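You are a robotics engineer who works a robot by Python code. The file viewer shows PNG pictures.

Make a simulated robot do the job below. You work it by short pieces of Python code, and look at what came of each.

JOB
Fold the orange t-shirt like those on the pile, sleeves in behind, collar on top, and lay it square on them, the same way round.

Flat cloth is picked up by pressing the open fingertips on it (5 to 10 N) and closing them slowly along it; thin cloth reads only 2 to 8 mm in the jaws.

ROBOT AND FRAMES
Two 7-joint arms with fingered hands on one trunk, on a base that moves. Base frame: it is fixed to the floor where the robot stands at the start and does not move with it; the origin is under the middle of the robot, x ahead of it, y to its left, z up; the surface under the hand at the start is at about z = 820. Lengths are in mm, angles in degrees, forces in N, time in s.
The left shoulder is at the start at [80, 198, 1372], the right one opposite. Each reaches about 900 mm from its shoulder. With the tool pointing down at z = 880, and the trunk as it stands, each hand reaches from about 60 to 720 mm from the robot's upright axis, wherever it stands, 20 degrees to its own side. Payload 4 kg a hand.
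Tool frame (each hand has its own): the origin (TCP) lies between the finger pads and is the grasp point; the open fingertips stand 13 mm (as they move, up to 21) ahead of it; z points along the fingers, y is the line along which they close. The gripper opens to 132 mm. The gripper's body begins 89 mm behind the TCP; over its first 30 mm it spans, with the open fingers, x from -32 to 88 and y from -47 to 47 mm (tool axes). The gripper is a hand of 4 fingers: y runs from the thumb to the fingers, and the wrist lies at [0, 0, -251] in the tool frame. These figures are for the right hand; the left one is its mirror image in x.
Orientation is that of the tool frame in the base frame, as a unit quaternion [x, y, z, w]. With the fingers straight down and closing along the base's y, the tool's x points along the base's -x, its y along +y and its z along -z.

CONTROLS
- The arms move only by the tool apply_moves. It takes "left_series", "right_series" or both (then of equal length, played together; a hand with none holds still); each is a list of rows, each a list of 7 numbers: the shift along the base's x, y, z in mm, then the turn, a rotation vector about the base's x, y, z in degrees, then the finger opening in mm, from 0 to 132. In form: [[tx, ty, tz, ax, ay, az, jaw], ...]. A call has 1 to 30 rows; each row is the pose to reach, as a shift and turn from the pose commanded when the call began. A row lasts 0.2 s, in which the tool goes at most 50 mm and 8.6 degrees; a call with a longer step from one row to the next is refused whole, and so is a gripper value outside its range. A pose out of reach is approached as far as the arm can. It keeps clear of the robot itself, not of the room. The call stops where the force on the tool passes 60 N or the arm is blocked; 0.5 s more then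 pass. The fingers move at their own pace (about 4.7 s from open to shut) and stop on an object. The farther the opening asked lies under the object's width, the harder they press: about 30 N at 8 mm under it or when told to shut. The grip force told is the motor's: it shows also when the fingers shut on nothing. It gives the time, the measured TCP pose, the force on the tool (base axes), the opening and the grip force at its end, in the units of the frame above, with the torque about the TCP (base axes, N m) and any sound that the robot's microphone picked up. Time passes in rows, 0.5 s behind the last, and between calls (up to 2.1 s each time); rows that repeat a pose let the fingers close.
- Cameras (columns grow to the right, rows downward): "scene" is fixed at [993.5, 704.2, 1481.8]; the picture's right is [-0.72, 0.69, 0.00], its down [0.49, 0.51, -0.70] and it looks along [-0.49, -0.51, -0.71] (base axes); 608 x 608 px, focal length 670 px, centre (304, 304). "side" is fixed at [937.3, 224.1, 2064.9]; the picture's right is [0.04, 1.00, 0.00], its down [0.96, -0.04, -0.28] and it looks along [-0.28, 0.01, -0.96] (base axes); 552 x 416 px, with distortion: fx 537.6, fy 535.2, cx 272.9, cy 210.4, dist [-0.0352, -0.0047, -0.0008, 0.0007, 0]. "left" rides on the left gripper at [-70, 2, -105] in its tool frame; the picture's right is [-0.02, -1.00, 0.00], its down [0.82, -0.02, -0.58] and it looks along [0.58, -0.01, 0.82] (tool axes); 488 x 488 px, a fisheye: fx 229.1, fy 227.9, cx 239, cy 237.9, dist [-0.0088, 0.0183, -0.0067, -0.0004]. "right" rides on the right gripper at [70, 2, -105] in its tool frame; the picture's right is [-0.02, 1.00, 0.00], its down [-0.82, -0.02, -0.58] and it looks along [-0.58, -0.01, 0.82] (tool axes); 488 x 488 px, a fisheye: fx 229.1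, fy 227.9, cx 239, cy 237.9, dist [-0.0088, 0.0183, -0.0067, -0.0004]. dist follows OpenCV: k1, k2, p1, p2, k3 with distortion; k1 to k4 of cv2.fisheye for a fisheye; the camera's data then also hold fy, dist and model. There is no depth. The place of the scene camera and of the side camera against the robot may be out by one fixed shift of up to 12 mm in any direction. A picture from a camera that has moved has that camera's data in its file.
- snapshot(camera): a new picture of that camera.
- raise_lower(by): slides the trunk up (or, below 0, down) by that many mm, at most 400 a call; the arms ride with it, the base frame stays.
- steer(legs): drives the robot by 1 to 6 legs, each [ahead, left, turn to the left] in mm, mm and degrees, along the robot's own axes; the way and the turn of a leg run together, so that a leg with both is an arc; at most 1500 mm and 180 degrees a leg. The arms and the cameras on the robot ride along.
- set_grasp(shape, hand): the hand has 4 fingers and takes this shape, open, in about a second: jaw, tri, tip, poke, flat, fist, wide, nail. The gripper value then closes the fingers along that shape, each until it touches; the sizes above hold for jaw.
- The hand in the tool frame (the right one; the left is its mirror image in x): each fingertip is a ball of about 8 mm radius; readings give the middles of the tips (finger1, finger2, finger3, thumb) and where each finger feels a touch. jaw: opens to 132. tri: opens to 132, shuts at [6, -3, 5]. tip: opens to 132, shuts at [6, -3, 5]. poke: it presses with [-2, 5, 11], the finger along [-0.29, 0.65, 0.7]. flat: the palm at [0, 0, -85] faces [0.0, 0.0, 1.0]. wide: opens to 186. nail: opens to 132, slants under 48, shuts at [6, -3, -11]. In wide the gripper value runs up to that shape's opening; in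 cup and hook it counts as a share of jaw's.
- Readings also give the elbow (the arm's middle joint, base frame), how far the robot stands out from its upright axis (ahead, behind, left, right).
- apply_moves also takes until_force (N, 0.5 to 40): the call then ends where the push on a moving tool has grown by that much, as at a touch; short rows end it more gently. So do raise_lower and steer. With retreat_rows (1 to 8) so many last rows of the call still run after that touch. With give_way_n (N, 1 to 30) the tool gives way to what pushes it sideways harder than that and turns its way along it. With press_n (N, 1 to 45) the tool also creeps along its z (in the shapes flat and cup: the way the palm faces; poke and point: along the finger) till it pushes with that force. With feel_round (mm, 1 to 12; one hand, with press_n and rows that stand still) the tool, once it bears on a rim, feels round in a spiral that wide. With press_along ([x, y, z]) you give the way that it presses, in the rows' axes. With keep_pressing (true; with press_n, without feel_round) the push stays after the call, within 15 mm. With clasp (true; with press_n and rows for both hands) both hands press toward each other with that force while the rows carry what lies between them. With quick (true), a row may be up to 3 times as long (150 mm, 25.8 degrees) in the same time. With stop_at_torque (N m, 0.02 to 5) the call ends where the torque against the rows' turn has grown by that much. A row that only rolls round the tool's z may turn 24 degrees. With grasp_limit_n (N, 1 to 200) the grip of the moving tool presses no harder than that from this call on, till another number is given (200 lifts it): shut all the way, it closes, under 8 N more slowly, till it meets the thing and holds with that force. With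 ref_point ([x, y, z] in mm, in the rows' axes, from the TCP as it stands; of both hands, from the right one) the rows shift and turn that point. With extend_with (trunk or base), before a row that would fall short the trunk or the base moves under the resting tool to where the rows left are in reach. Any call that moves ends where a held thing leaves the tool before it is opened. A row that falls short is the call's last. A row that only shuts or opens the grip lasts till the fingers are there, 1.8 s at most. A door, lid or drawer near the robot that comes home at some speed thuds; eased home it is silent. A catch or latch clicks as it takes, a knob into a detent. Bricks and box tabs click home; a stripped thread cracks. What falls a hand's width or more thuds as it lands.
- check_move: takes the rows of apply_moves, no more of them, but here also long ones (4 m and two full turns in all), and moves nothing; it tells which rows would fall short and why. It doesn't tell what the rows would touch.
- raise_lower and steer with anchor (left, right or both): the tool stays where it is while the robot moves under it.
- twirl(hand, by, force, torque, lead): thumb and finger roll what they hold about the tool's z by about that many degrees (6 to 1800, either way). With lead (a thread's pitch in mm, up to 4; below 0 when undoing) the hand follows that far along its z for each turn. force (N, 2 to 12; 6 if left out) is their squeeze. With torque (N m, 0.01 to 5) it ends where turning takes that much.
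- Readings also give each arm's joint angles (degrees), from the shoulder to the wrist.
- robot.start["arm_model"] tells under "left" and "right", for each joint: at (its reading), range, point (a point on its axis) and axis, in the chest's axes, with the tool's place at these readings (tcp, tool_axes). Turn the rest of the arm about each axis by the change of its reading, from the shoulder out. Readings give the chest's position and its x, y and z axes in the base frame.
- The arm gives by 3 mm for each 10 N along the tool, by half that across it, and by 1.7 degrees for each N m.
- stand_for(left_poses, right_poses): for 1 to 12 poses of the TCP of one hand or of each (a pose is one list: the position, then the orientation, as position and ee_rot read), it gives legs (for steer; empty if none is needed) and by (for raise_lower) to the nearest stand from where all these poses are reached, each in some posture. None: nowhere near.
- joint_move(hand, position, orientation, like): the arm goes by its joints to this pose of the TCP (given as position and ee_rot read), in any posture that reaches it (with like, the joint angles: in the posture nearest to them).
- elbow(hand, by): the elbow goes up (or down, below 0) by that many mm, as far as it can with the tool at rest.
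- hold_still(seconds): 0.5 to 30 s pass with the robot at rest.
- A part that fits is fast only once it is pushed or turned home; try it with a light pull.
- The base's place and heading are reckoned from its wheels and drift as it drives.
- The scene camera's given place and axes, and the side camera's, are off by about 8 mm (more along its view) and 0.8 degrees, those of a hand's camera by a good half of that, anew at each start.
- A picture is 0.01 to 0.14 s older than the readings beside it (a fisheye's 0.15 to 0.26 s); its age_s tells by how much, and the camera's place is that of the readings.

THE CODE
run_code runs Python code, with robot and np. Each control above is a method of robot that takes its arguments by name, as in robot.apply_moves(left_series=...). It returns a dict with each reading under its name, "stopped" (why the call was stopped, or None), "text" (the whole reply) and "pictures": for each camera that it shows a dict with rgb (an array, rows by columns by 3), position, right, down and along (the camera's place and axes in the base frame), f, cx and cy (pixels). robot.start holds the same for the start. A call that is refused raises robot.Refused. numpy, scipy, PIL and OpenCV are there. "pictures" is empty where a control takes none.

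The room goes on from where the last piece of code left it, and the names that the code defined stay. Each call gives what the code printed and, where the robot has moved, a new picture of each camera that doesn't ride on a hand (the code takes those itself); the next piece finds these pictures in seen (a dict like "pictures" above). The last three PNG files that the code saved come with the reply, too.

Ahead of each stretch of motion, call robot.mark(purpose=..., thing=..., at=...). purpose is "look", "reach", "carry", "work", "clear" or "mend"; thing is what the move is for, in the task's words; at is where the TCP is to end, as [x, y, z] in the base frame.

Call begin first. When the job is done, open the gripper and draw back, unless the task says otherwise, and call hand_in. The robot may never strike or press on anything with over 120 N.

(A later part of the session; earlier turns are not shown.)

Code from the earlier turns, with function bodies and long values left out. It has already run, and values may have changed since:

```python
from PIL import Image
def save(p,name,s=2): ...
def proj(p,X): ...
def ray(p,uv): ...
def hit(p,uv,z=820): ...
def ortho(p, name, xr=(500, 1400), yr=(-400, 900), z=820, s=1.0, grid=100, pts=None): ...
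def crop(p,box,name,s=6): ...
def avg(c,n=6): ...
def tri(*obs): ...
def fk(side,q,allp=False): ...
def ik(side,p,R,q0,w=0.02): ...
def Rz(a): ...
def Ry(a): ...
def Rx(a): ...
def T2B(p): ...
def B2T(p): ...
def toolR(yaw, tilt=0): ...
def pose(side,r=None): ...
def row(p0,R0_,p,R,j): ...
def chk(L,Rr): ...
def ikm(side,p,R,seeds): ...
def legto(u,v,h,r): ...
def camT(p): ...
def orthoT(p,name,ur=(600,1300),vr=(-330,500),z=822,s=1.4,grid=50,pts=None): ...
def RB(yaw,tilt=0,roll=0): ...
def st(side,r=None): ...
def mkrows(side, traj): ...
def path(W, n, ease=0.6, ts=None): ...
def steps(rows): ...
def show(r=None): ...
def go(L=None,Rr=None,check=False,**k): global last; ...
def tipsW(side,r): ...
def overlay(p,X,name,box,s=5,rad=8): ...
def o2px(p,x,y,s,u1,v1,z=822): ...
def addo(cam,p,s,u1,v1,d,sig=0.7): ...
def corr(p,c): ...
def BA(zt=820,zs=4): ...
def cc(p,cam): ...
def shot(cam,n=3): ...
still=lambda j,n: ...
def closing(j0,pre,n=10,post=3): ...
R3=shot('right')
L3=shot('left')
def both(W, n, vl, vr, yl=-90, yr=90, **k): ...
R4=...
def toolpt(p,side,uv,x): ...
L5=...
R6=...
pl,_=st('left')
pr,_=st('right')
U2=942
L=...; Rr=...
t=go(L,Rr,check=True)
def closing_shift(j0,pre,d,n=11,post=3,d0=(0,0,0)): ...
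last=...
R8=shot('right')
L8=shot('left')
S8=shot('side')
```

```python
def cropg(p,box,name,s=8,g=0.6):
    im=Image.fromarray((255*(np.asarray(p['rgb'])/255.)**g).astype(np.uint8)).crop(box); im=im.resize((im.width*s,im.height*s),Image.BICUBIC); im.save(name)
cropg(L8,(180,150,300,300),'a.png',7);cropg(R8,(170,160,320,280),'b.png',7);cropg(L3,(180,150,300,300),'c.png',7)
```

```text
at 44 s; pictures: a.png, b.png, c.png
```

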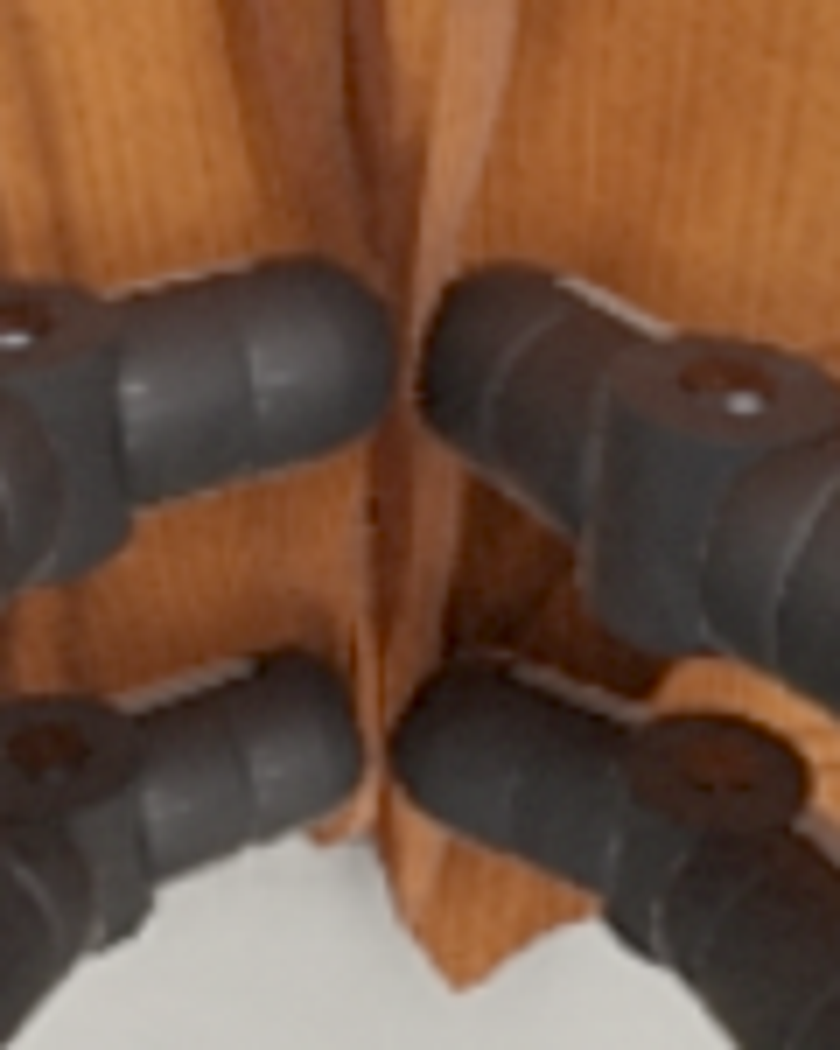

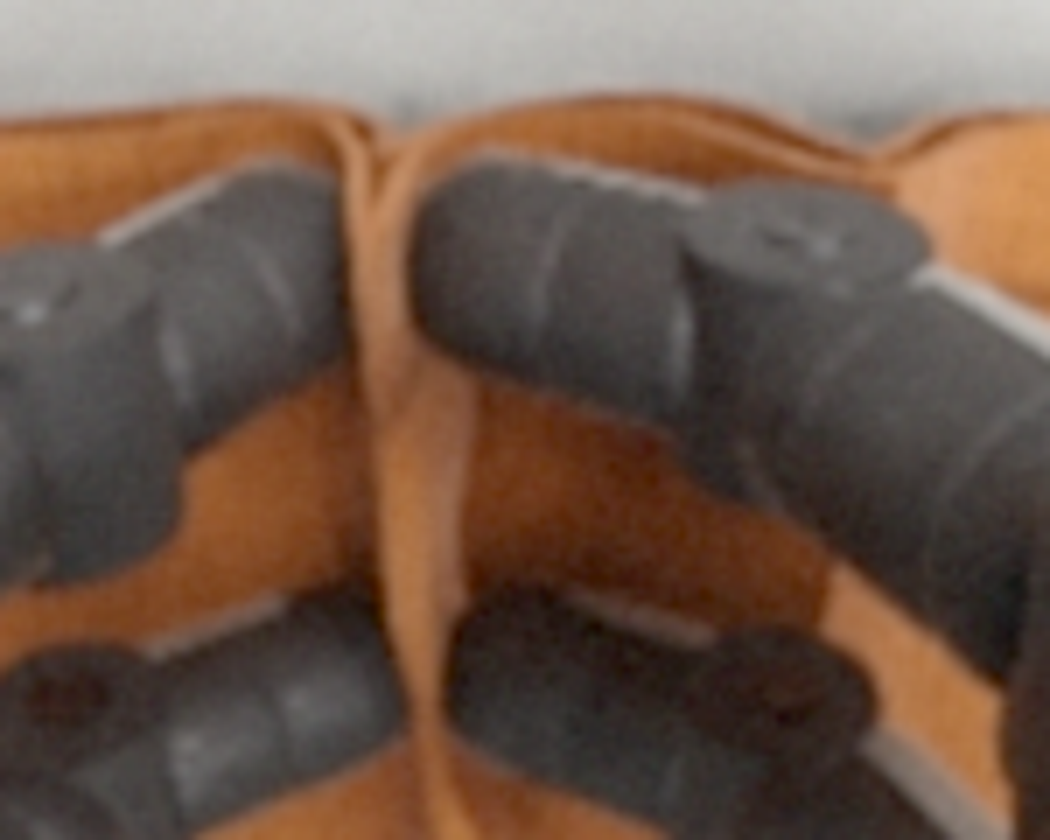

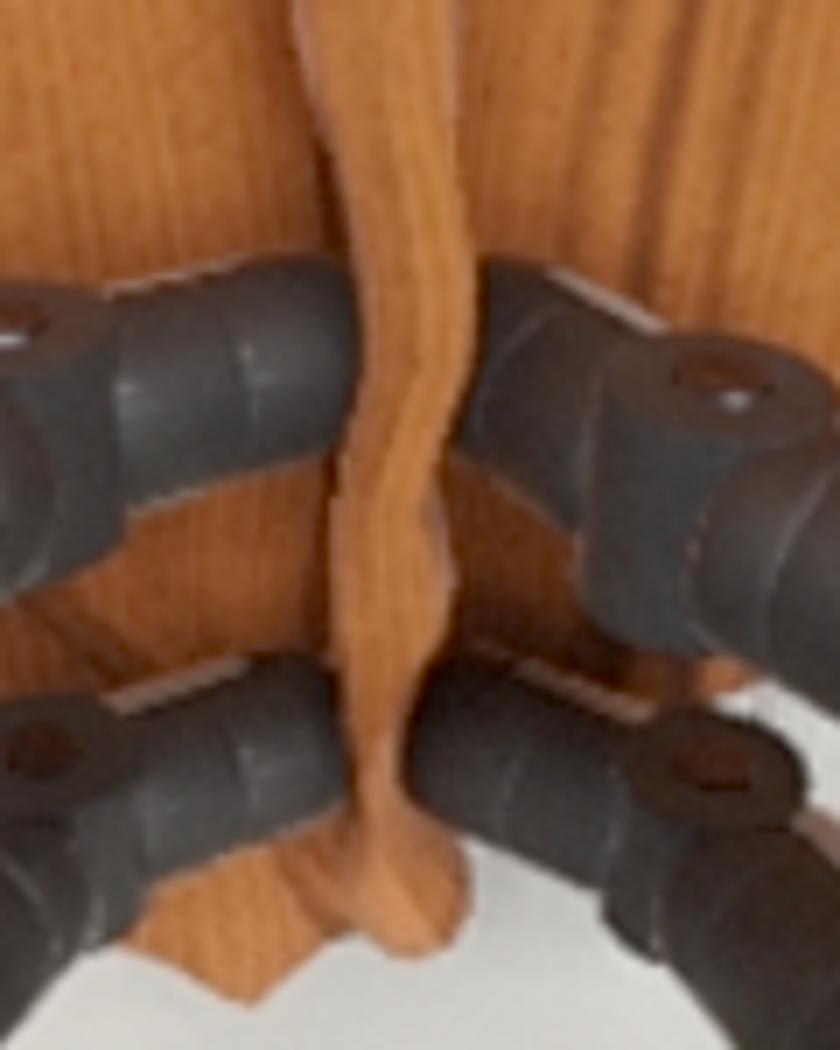

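```python
L,Rr=both([(919,846,0,0),(906,868,0,0)],5,373.5,16.5)
robot.mark(purpose='work',thing='orange t-shirt, fold far side in behind',at=T2B([795,16,980]).round().tolist())
go(L,Rr)
R9=shot('right'); L9=shot('left'); save(R9,'r.png');save(L9,'l.png');cropg(L9,(180,150,300,300),'a.png',7)
```

```text
{'left_series': (np.float64(10.2), np.float64(0.2)), 'right_series': (np.float64(10.4), np.float64(0.2))}
t 45.6 stopped None chest [386.1, 281.6, 1374.9]
left [905.  373.7 864.5] z [-0.002  0.003 -1.   ] x [-0.002  1.     0.003] F [-0.4 -0.4  0.1] w 12.9 g 29.9 q [-1.4, -7.0, 31.4, 81.0, 49.3, -133.7, 51.0]
    tips [[-18.1, 6.3, 1.7], [17.2, 7.5, 2.0], [18.3, -7.7, 2.9], [-17.5, -9.4, 2.0]]
right [904.5  16.6 863.9] z [-0.006  0.001 -1.   ] x [ 0.001 -1.    -0.001] F [ 1.1  1.1 -3. ] w 13.7 g 30.3 q [-4.3, 13.0, -8.0, 104.8, 55.5, -141.9, -120.4]
    tips [[17.8, 6.2, 1.8], [-18.1, 8.0, 1.8], [-18.7, -8.2, 2.3], [18.5, -9.1, 2.2]]
NOTE ["left joints allow a turn about the tool's z of: [220.0, -130.0]", "right joints allow a turn about the tool's z of: [290.0, -50.0]"]
at 46 s; pictures: scene, side, r.png, l.png, a.png
```

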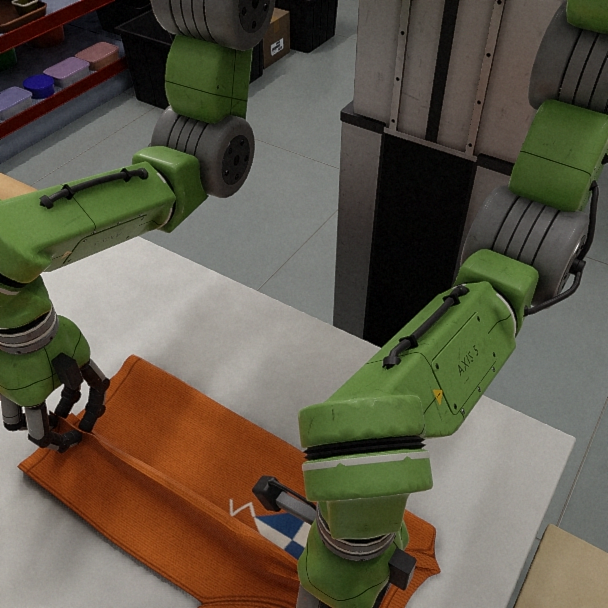

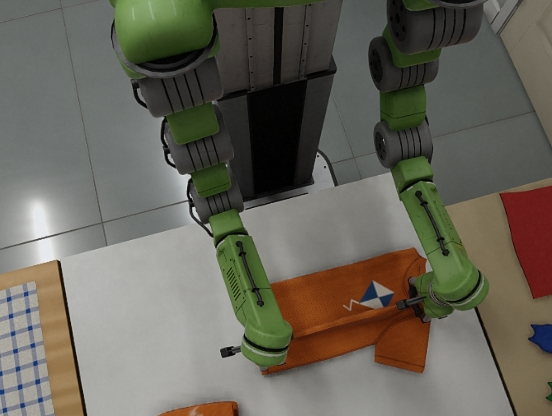

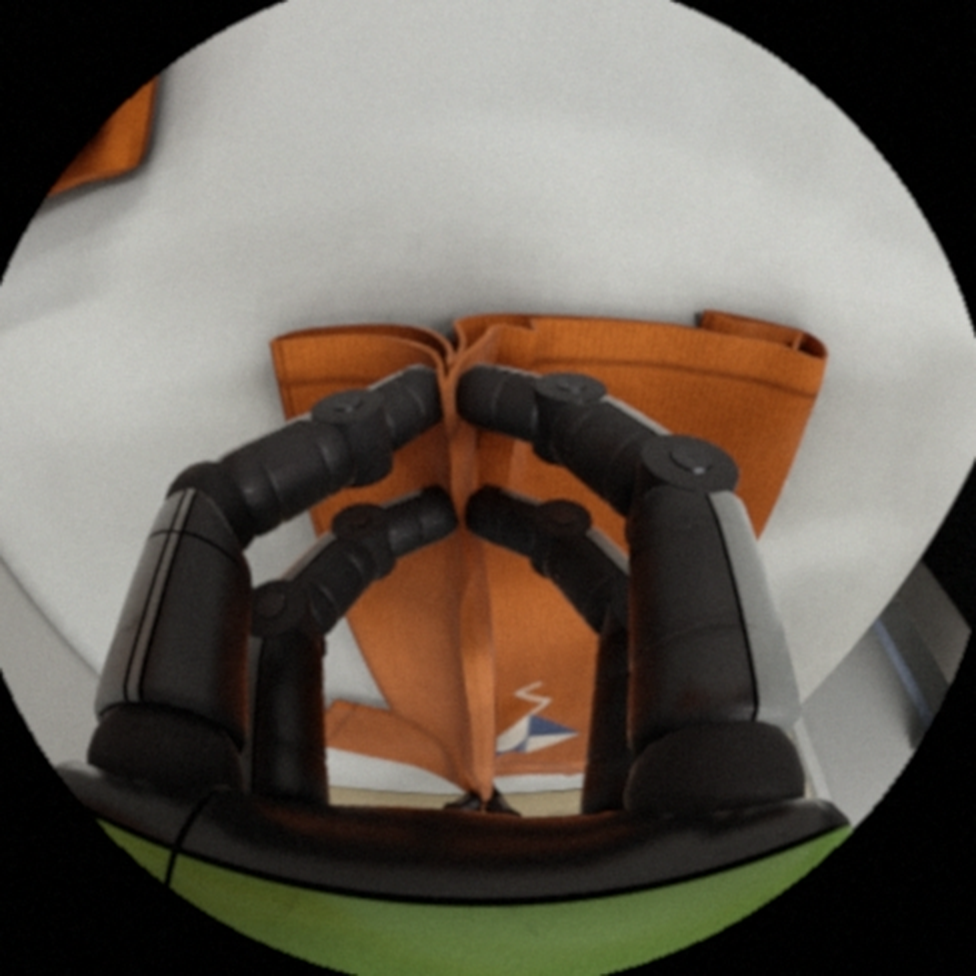

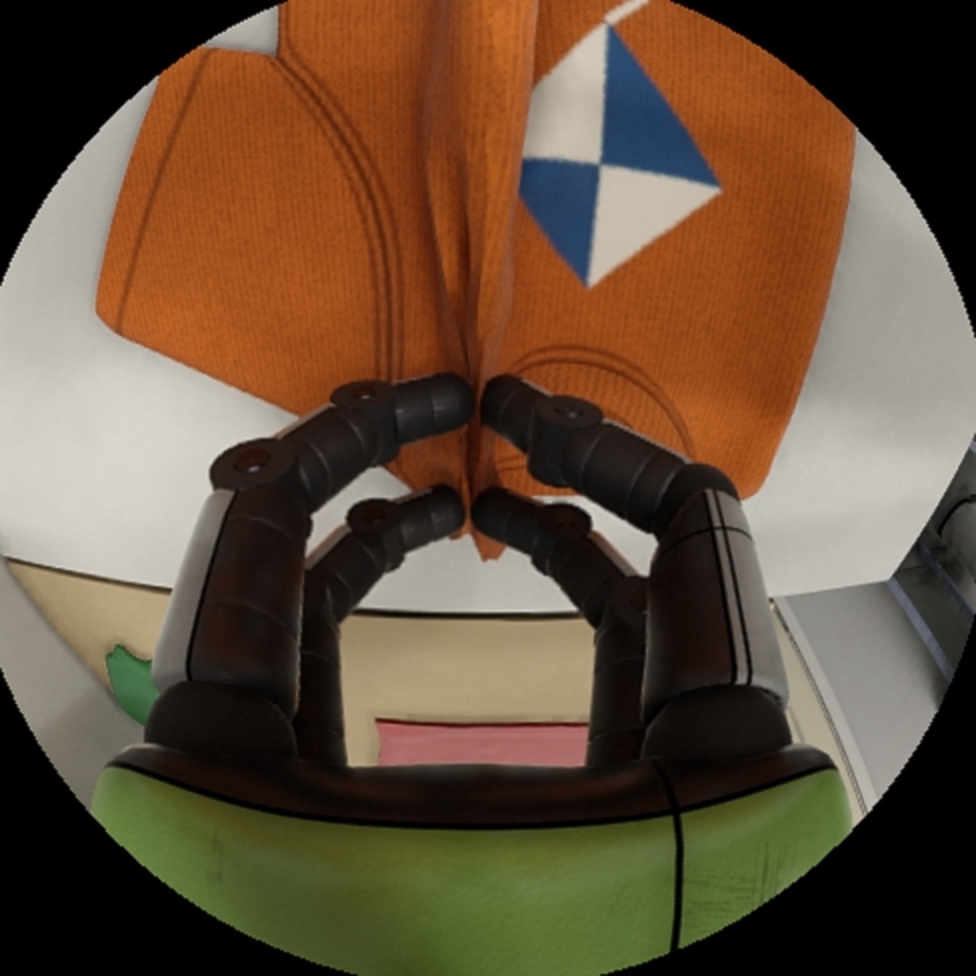

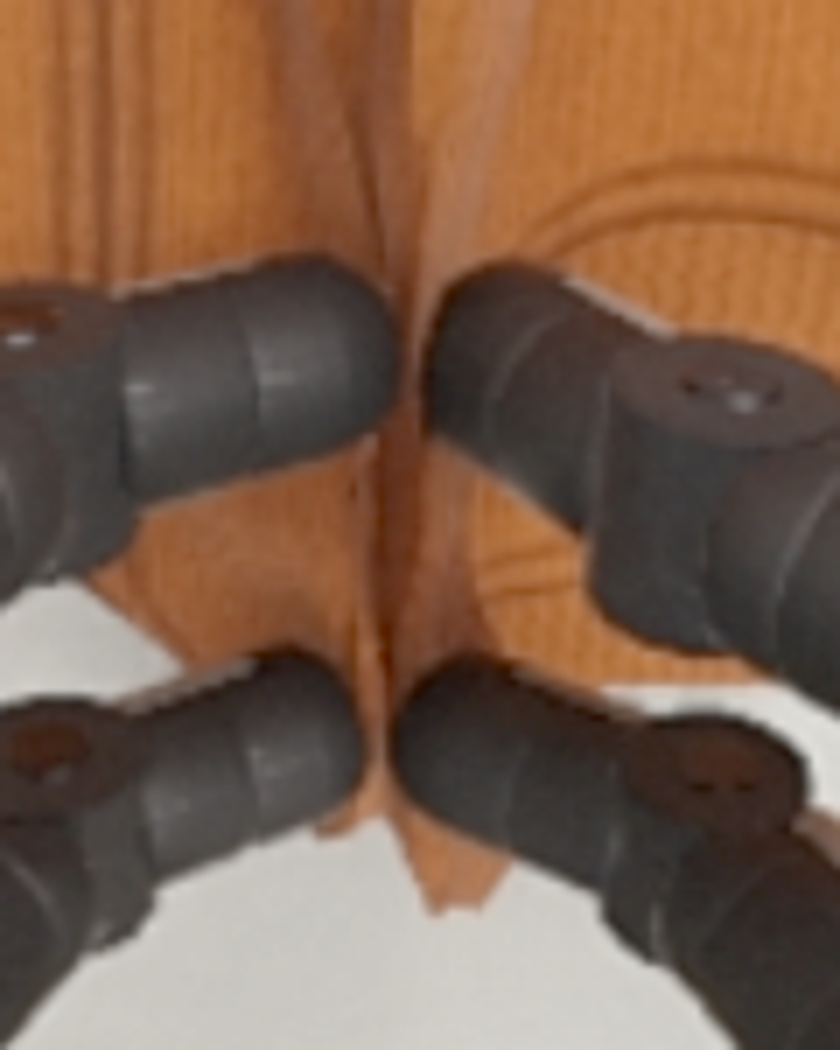

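```python
pl,_=st('left'); pr,_=st('right')
for tt in (0,6,12):
    L=path([[*pl,-90,0,0],[884,373.5,908,-90,tt*.3,0],[843,373.5,960,-90,tt*.7,0],[794,373.5,1000,-90,tt,0]],12)
    Rr=path([[*pr,90,0,0],[884,16.5,905,90,tt*.3,0],[846,16.6,951,90,tt*.7,0],[801,16.8,985,90,tt,0]],12)
    t=go(L,Rr,check=True)
    if 'every row' in t: break
if 'every row' in t:
    go(L,Rr)
    R10=shot('right'); L10=shot('left'); save(R10,'r.png');save(L10,'l.png'); C10=shot('scene'); crop(C10,(30,200,500,608),'c.png',2)
```

```text
{'left_series': (np.float64(19.9), np.float64(0.3)), 'right_series': (np.float64(18.2), np.float64(0.3))}
every row is in reach
left fingertips at the last pose, as now bent (base frame): [[698.0, 529.0, 998.0], [691.0, 564.0, 998.0], [676.0, 560.0, 998.0], [683.0, 525.0, 998.0]]
right fingertips at the last pose, as now bent (base frame): [[772.0, 179.0, 984.0], [763.0, 214.0, 984.0], [779.0, 218.0, 984.0], [788.0, 183.0, 984.0]]
{'left_series': (np.float64(19.9), np.float64(0.3)), 'right_series': (np.float64(18.2), np.float64(0.3))}
t 50.9 stopped None chest [384.9, 281.3, 1378.7]
left [ 794.1  373.1 1000.2] z [-0.002 -0.004 -1.   ] x [-0.002  1.    -0.004] F [-0.7 -0.9  1. ] w 12.9 g 29.9 q [-1.8, -48.7, 78.7, 88.1, 74.4, -163.8, 76.2]
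    tips [[-18.1, 6.3, 1.7], [17.2, 7.5, 2.0], [18.3, -7.7, 2.9], [-17.5, -9.4, 2.0]]
right [799.5  16.5 985.8] z [-0.006  0.001 -1.   ] x [ 0.001 -1.    -0.001] F [ 0.1  2.  -0.7] w 13.7 g 29.6 q [-5.8, -45.0, 74.5, 87.4, 71.0, -160.3, -103.5]
    tips [[17.8, 6.2, 1.8], [-18.1, 8.0, 1.8], [-18.7, -8.2, 2.3], [18.5, -9.1, 2.2]]
NOTE ["left joints allow a turn about the tool's z of: [240.0, -110.0]", "right joints allow a turn about the tool's z of: [290.0, -70.0]"]
at 51 s; pictures: scene, side, r.png, l.png, c.png
```

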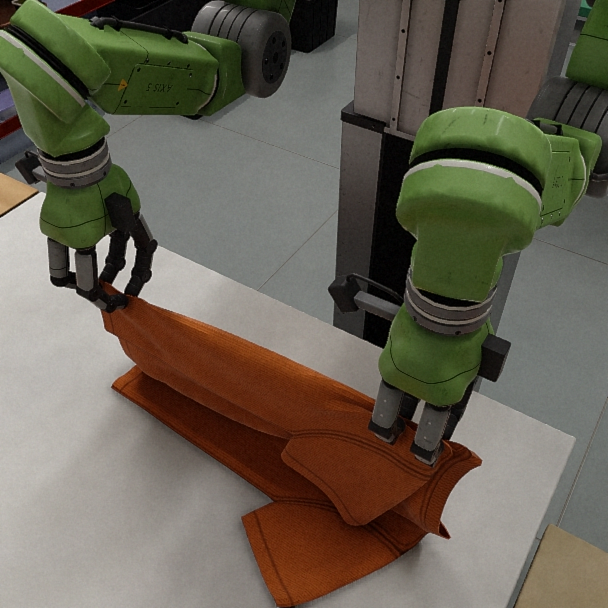

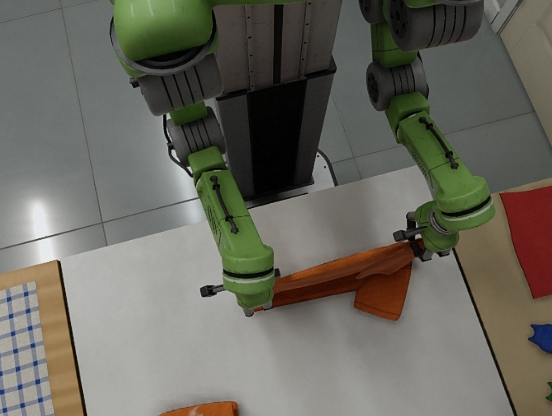

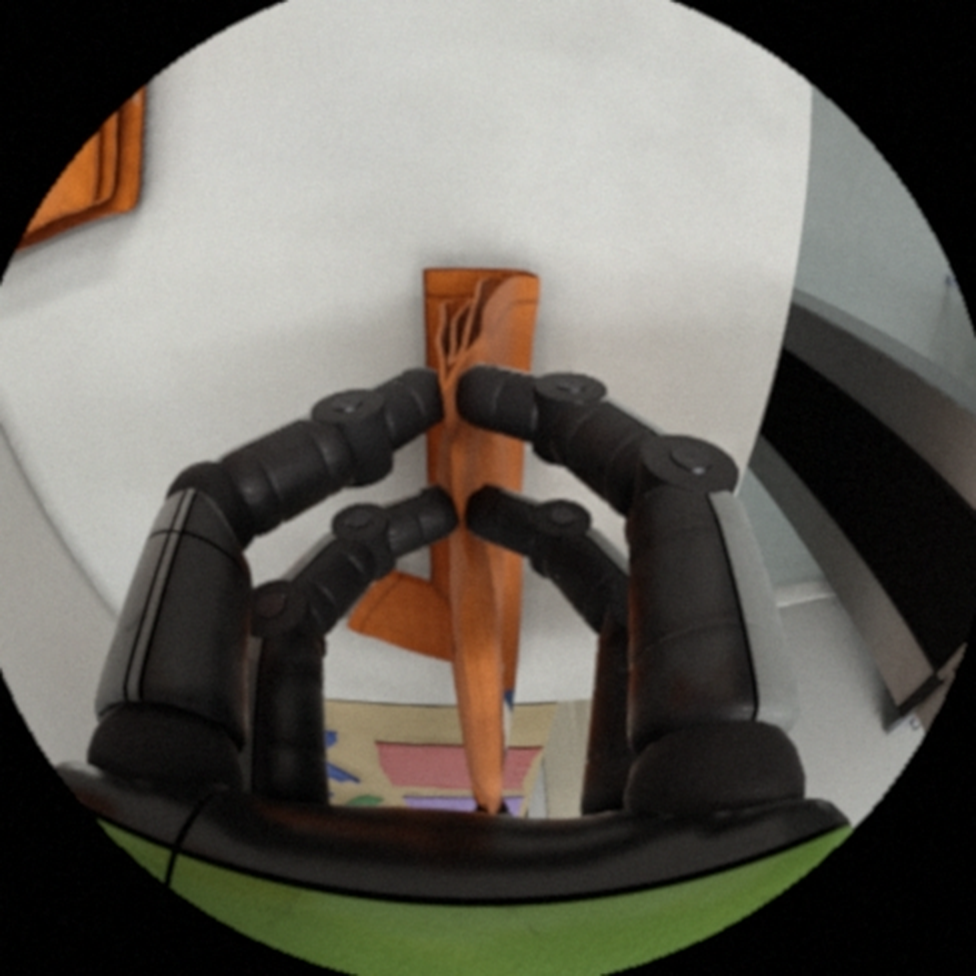

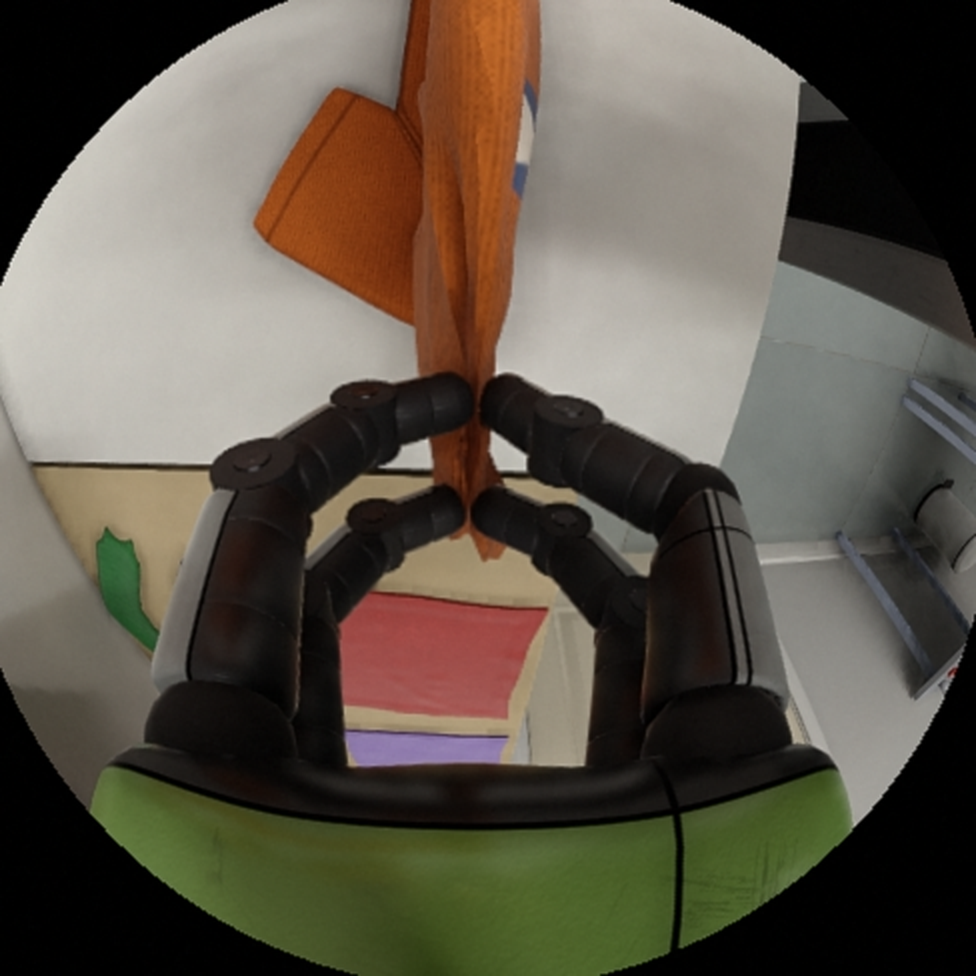

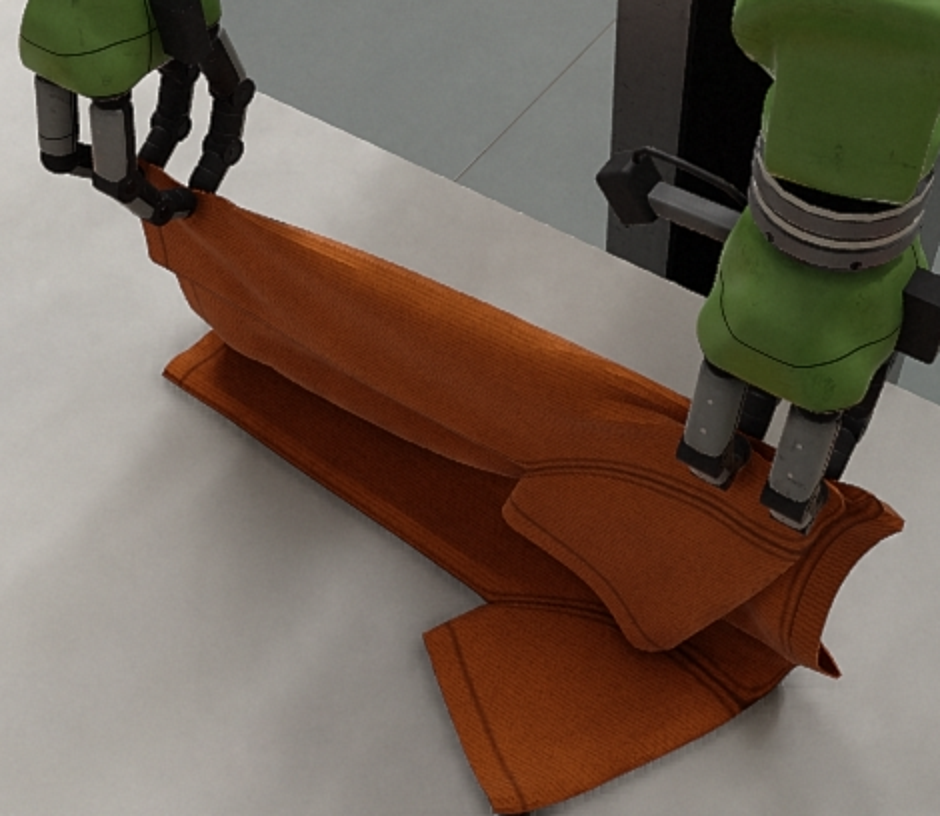

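```python
S10=shot('side'); orthoT(S10,'b.png',ur=(700,1000),vr=(-80,480),z=826,s=2)
orthoT(C10,'a.png',ur=(700,1000),vr=(-80,480),z=825,s=2)
print('seam hem',B2T(hit(R10,[(424/2,270/2),(538/2,274/2)],825)).round(1))
print('sleeve1',B2T(hit(L10,[(254/2,222/2),(337/2,88/2),(396/2,110/2)],825)).round(1))
# hanging sleeve tip and corner: scene ray onto plane u=810
for uv in [(30+655/2,200+650/2),(30+502/2,200+515/2),(30+148/2,200+260/2)]:
    q=camT(C10); d=ray(q,uv)[0]; print([(q['position']+d*(uu-q['position'][0])/d[0]).round() for uu in (805,820)])
cropg(R10,(195,120,285,220),'c.png',9)
```

```text
seam hem [[822.5  -6.4 825. ]
 [758.4  -2.4 825. ]]
sleeve1 [[930.5 310.  825. ]
 [874.8 230.2 825. ]
 [839.9 247.8 825. ]]
[array([805., 331., 799.]), array([820., 338., 831.])]
[array([805., 232., 848.]), array([820., 243., 878.])]
[array([805., -19., 907.]), array([820.,   4., 934.])]
at 51 s; pictures: b.png, a.png, c.png
```

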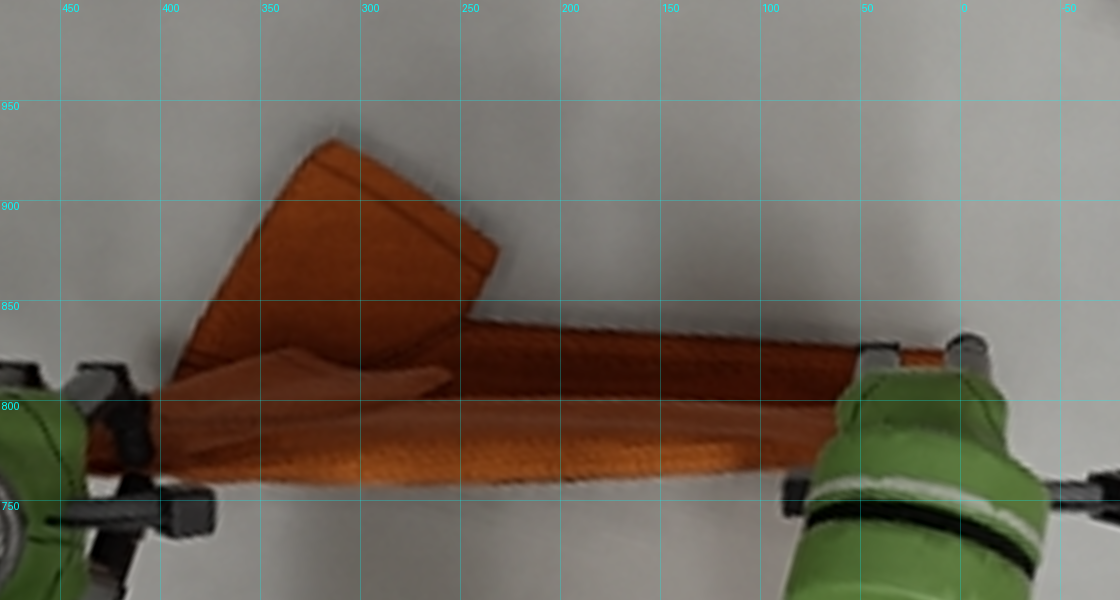

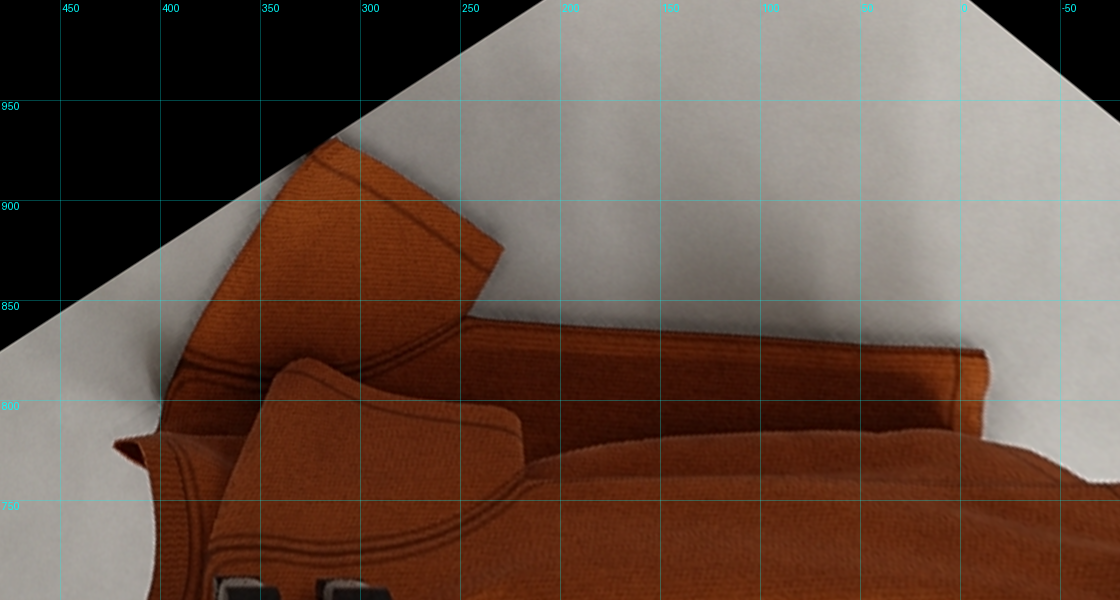

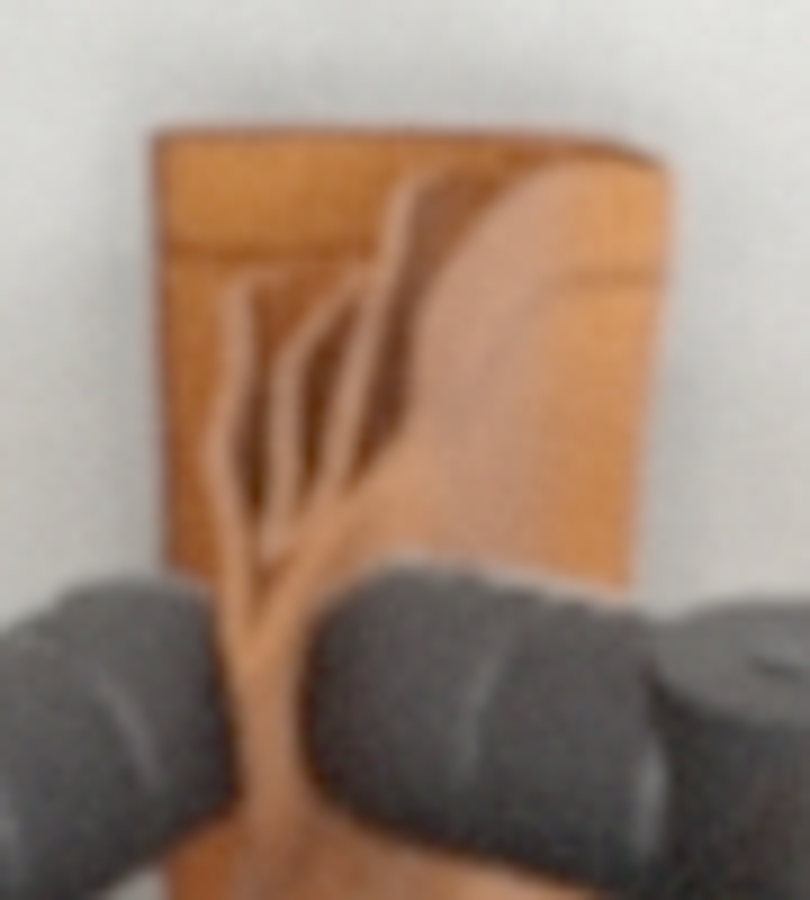

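```python
pl,_=st('left'); pr,_=st('right')
for tt in (35,30,25):
    k=tt/35
    L=path([[*pl,-90,0,0],[828,373.3,962,-90,-4*k,0],[865,373.3,917,-90,-15*k,0],[900,373.3,882,-90,-26*k,0],[925,373.3,861,-90,-32*k,0],[944,373.3,850,-90,-tt,0]],17,ease=.5)
    Rr=path([[*pr,90,0,0],[830,16.5,954,90,-4*k,0],[865,16.5,915,90,-15*k,0],[900,16.5,881,90,-26*k,0],[925,16.5,860,90,-32*k,0],[943,16.5,849,90,-tt,0]],17,ease=.5)
    t=go(L,Rr,check=True)
    if 'every row' in t: break
if 'every row' in t:
    robot.mark(purpose='work',thing='orange t-shirt, fold far side in behind',at=T2B([943,16,849]).round().tolist())
    go(L,Rr)
    R11=shot('right'); L11=shot('left'); save(R11,'r.png');save(L11,'l.png'); S11=shot('side'); orthoT(S11,'b.png',ur=(700,1050),vr=(-80,480),z=835,s=2)
```

```text
{'left_series': (np.float64(16.1), np.float64(3.6)), 'right_series': (np.float64(15.0), np.float64(3.5))}
left hand would fall short: row 17 (row 17: the arm is stretched; short by 5.0 mm and 1.0 degrees; the last pose is in reach with the trunk moved by -50.0 mm; with extend_with the robot looks for a place from which the rows are in reach)
right hand would fall short: row 17 (row 17: the arm is stretched; short by 5.0 mm and 1.0 degrees; the last pose is in reach with the trunk moved by -50.0 mm; with extend_with the robot looks for a place from which the rows are in reach)
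left fingertips at the last pose, as now bent (base frame): [[842.0, 562.0, 844.0], [834.0, 598.0, 843.0], [822.0, 595.0, 853.0], [829.0, 560.0, 853.0]]
right fingertips at the last pose, as now bent (base frame): [[912.0, 212.0, 851.0], [903.0, 247.0, 852.0], [916.0, 250.0, 843.0], [925.0, 215.0, 842.0]]
{'left_series': (np.float64(16.1), np.float64(3.1)), 'right_series': (np.float64(15.0), np.float64(3.0))}
every row is in reach
left fingertips at the last pose, as now bent (base frame): [[842.0, 563.0, 844.0], [835.0, 598.0, 844.0], [821.0, 595.0, 852.0], [829.0, 559.0, 852.0]]
right fingertips at the last pose, as now bent (base frame): [[912.0, 212.0, 851.0], [903.0, 247.0, 851.0], [916.0, 250.0, 843.0], [925.0, 215.0, 843.0]]
{'left_series': (np.float64(16.1), np.float64(3.1)), 'right_series': (np.float64(15.0), np.float64(3.0))}
t 56.0 stopped None chest [388.3, 282.1, 1379.0]
left [944.9 373.2 848.9] z [-0.502 -0.    -0.865] x [ 0.002  1.    -0.002] F [-2.1  0.2  0.7] w 12.9 g 30.2 q [-0.9, 38.6, 17.0, 19.2, 49.1, -132.4, 49.5]
    tips [[-18.1, 6.3, 1.7], [17.2, 7.5, 2.0], [18.3, -7.7, 2.9], [-17.5, -9.4, 2.0]]
right [944.   16.7 849. ] z [-0.495 -0.001 -0.869] x [ 0.001 -1.     0.   ] F [ 0.   1.3 -2.3] w 13.4 g 30.6 q [-3.1, 38.1, 17.3, 20.0, 50.3, -132.6, -128.2]
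    tips [[17.8, 6.2, 1.8], [-18.1, 8.0, 1.8], [-18.7, -8.2, 2.3], [17.4, -8.1, 2.5]]
NOTE ["left joints allow a turn about the tool's z of: [230.0, -130.0]", "right joints allow a turn about the tool's z of: [300.0, -50.0]"]
at 56 s; pictures: scene, side, r.png, l.png, b.png
```

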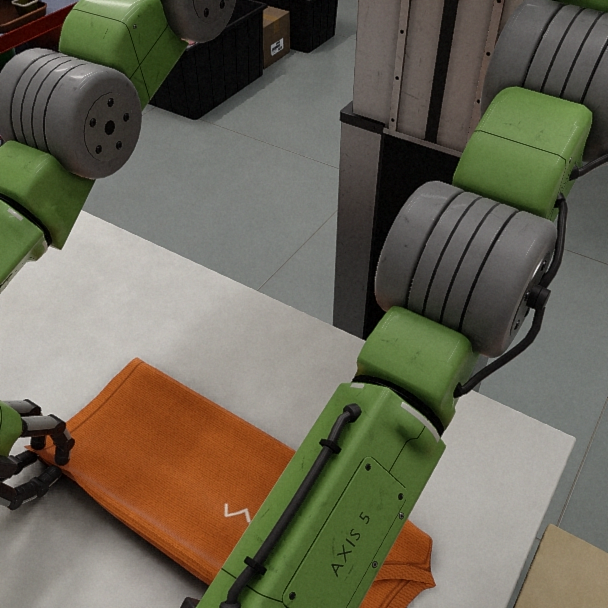

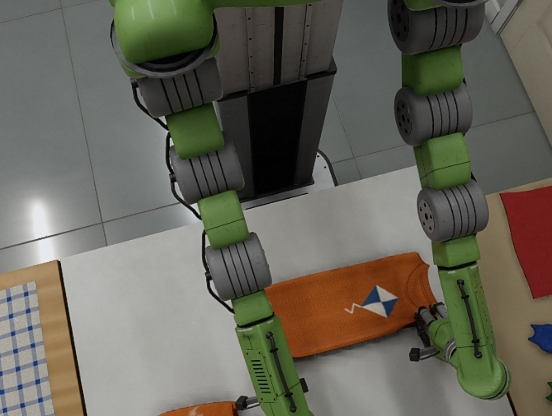

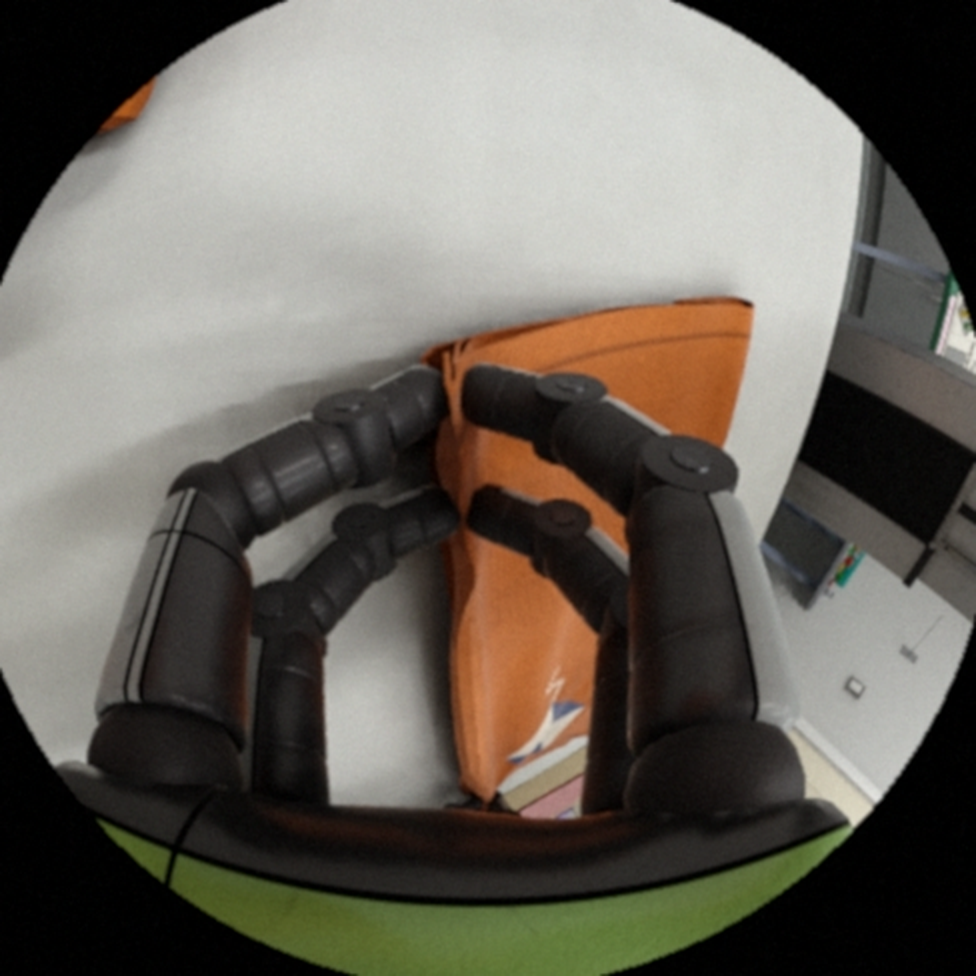

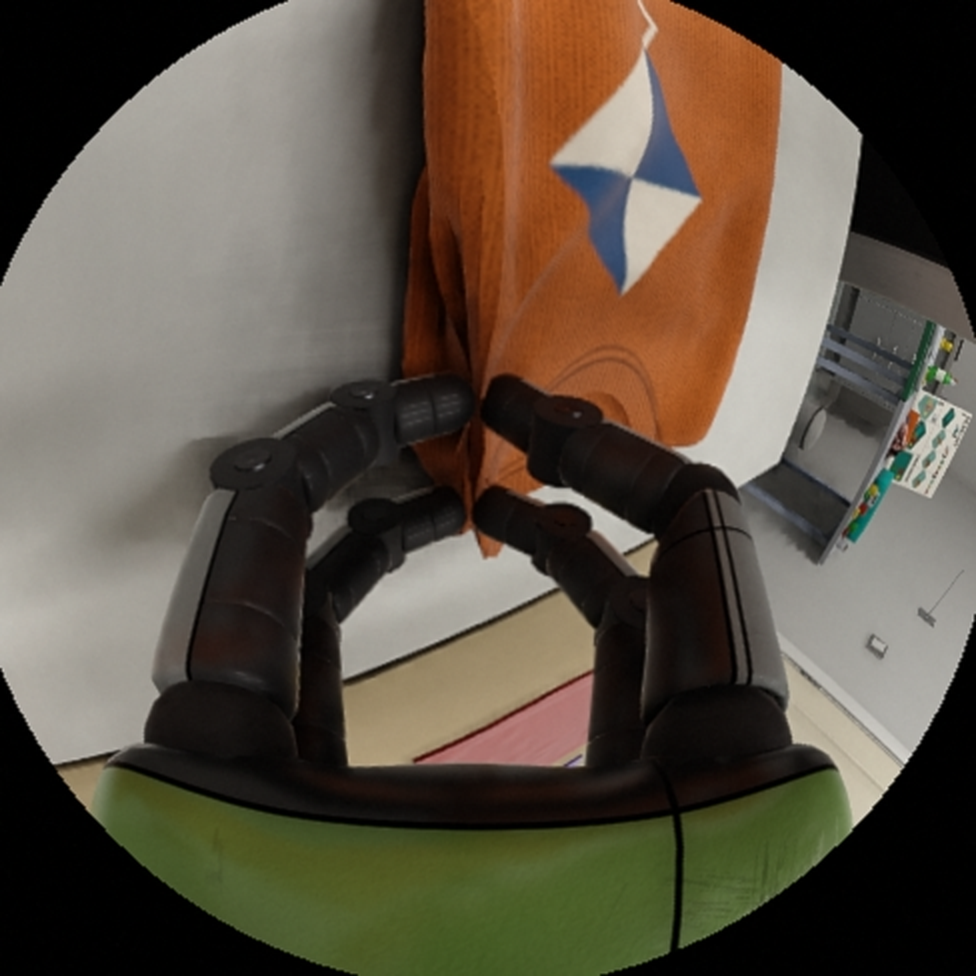

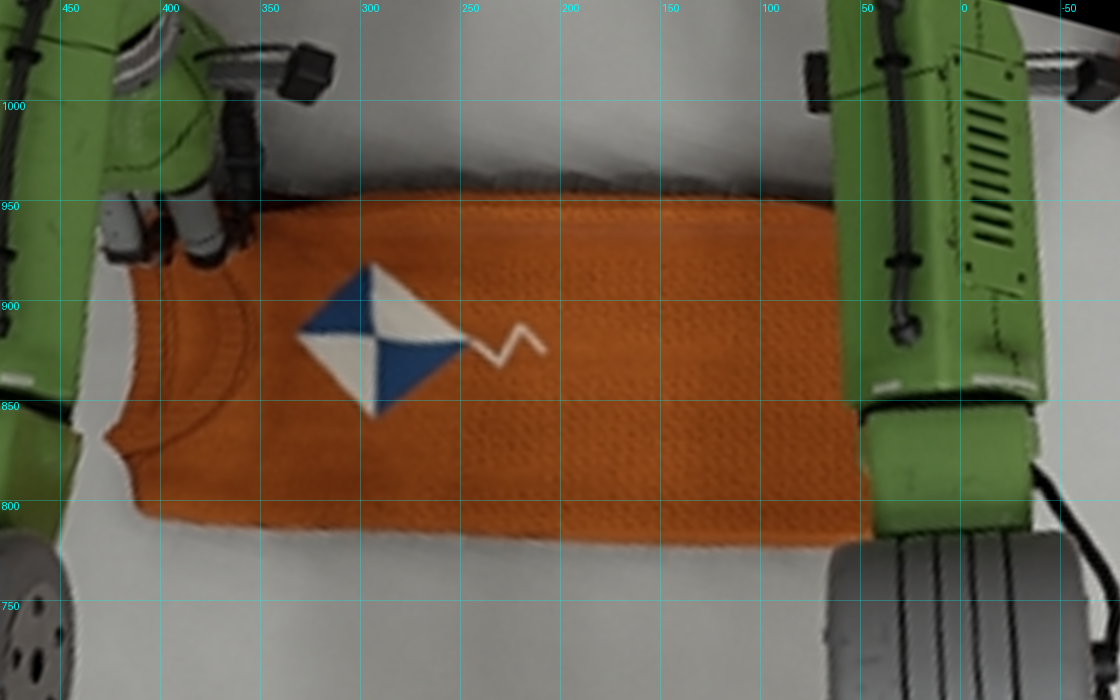

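```python
cropg(R11,(190,140,390,230),'a.png',6)
L,Rr=both([(945,851,-29,22),(957,856,-25,34),(973,874,-17,44),(966,915,-5,44)],11,373.3,16.6,ts=[0,.33,.53,.76,1],j0=12,ease=0)
t=go(L,Rr,check=True)
if 'every row' in t:
    robot.mark(purpose='clear',thing='orange t-shirt',at=T2B([966,16,915]).round().tolist())
    go(L,Rr)
    R12=shot('right'); L12=shot('left'); save(R12,'r.png');save(L12,'l.png'); S12=shot('side'); orthoT(S12,'b.png',ur=(700,1050),vr=(-80,480),z=835,s=2)
```

```text
{'left_series': (np.float64(19.2), np.float64(5.0)), 'right_series': (np.float64(19.2), np.float64(5.0))}
every row is in reach
left fingertips at the last pose, as now bent (base frame): [[864.0, 568.0, 913.0], [857.0, 603.0, 913.0], [842.0, 600.0, 914.0], [849.0, 564.0, 914.0]]
right fingertips at the last pose, as now bent (base frame): [[933.0, 217.0, 914.0], [924.0, 252.0, 914.0], [939.0, 256.0, 912.0], [948.0, 220.0, 912.0]]
{'left_series': (np.float64(19.2), np.float64(5.0)), 'right_series': (np.float64(19.2), np.float64(5.0))}
t 59.4 stopped None chest [387.3, 281.9, 1378.6]
left [963.4 373.3 915.6] z [-0.085  0.001 -0.996] x [0.003 1.    0.001] F [-1.3  0.7  1.6] w 41.7 g 0.0 q [-1.1, 1.4, 50.4, 51.0, 52.1, -137.4, 53.2]
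    tips [[-17.9, 30.4, 5.7], [18.3, 30.2, 6.6], [17.9, -30.2, 6.4], [-18.6, -29.3, 5.8]]
right [963.9  16.1 915.2] z [-0.087 -0.003 -0.996] x [-0.002 -1.     0.003] F [-1.   1.1  0.6] w 42.3 g 0.1 q [-3.7, 2.0, 50.4, 50.0, 51.7, -136.8, -124.7]
    tips [[17.8, 30.0, 6.3], [-17.7, 29.5, 6.4], [-17.7, -30.2, 5.6], [18.2, -28.4, 4.9]]
NOTE ["left joints allow a turn about the tool's z of: [240.0, -130.0]", "right joints allow a turn about the tool's z of: [310.0, -60.0]"]
at 59 s; pictures: scene, side, r.png, l.png, b.png
```

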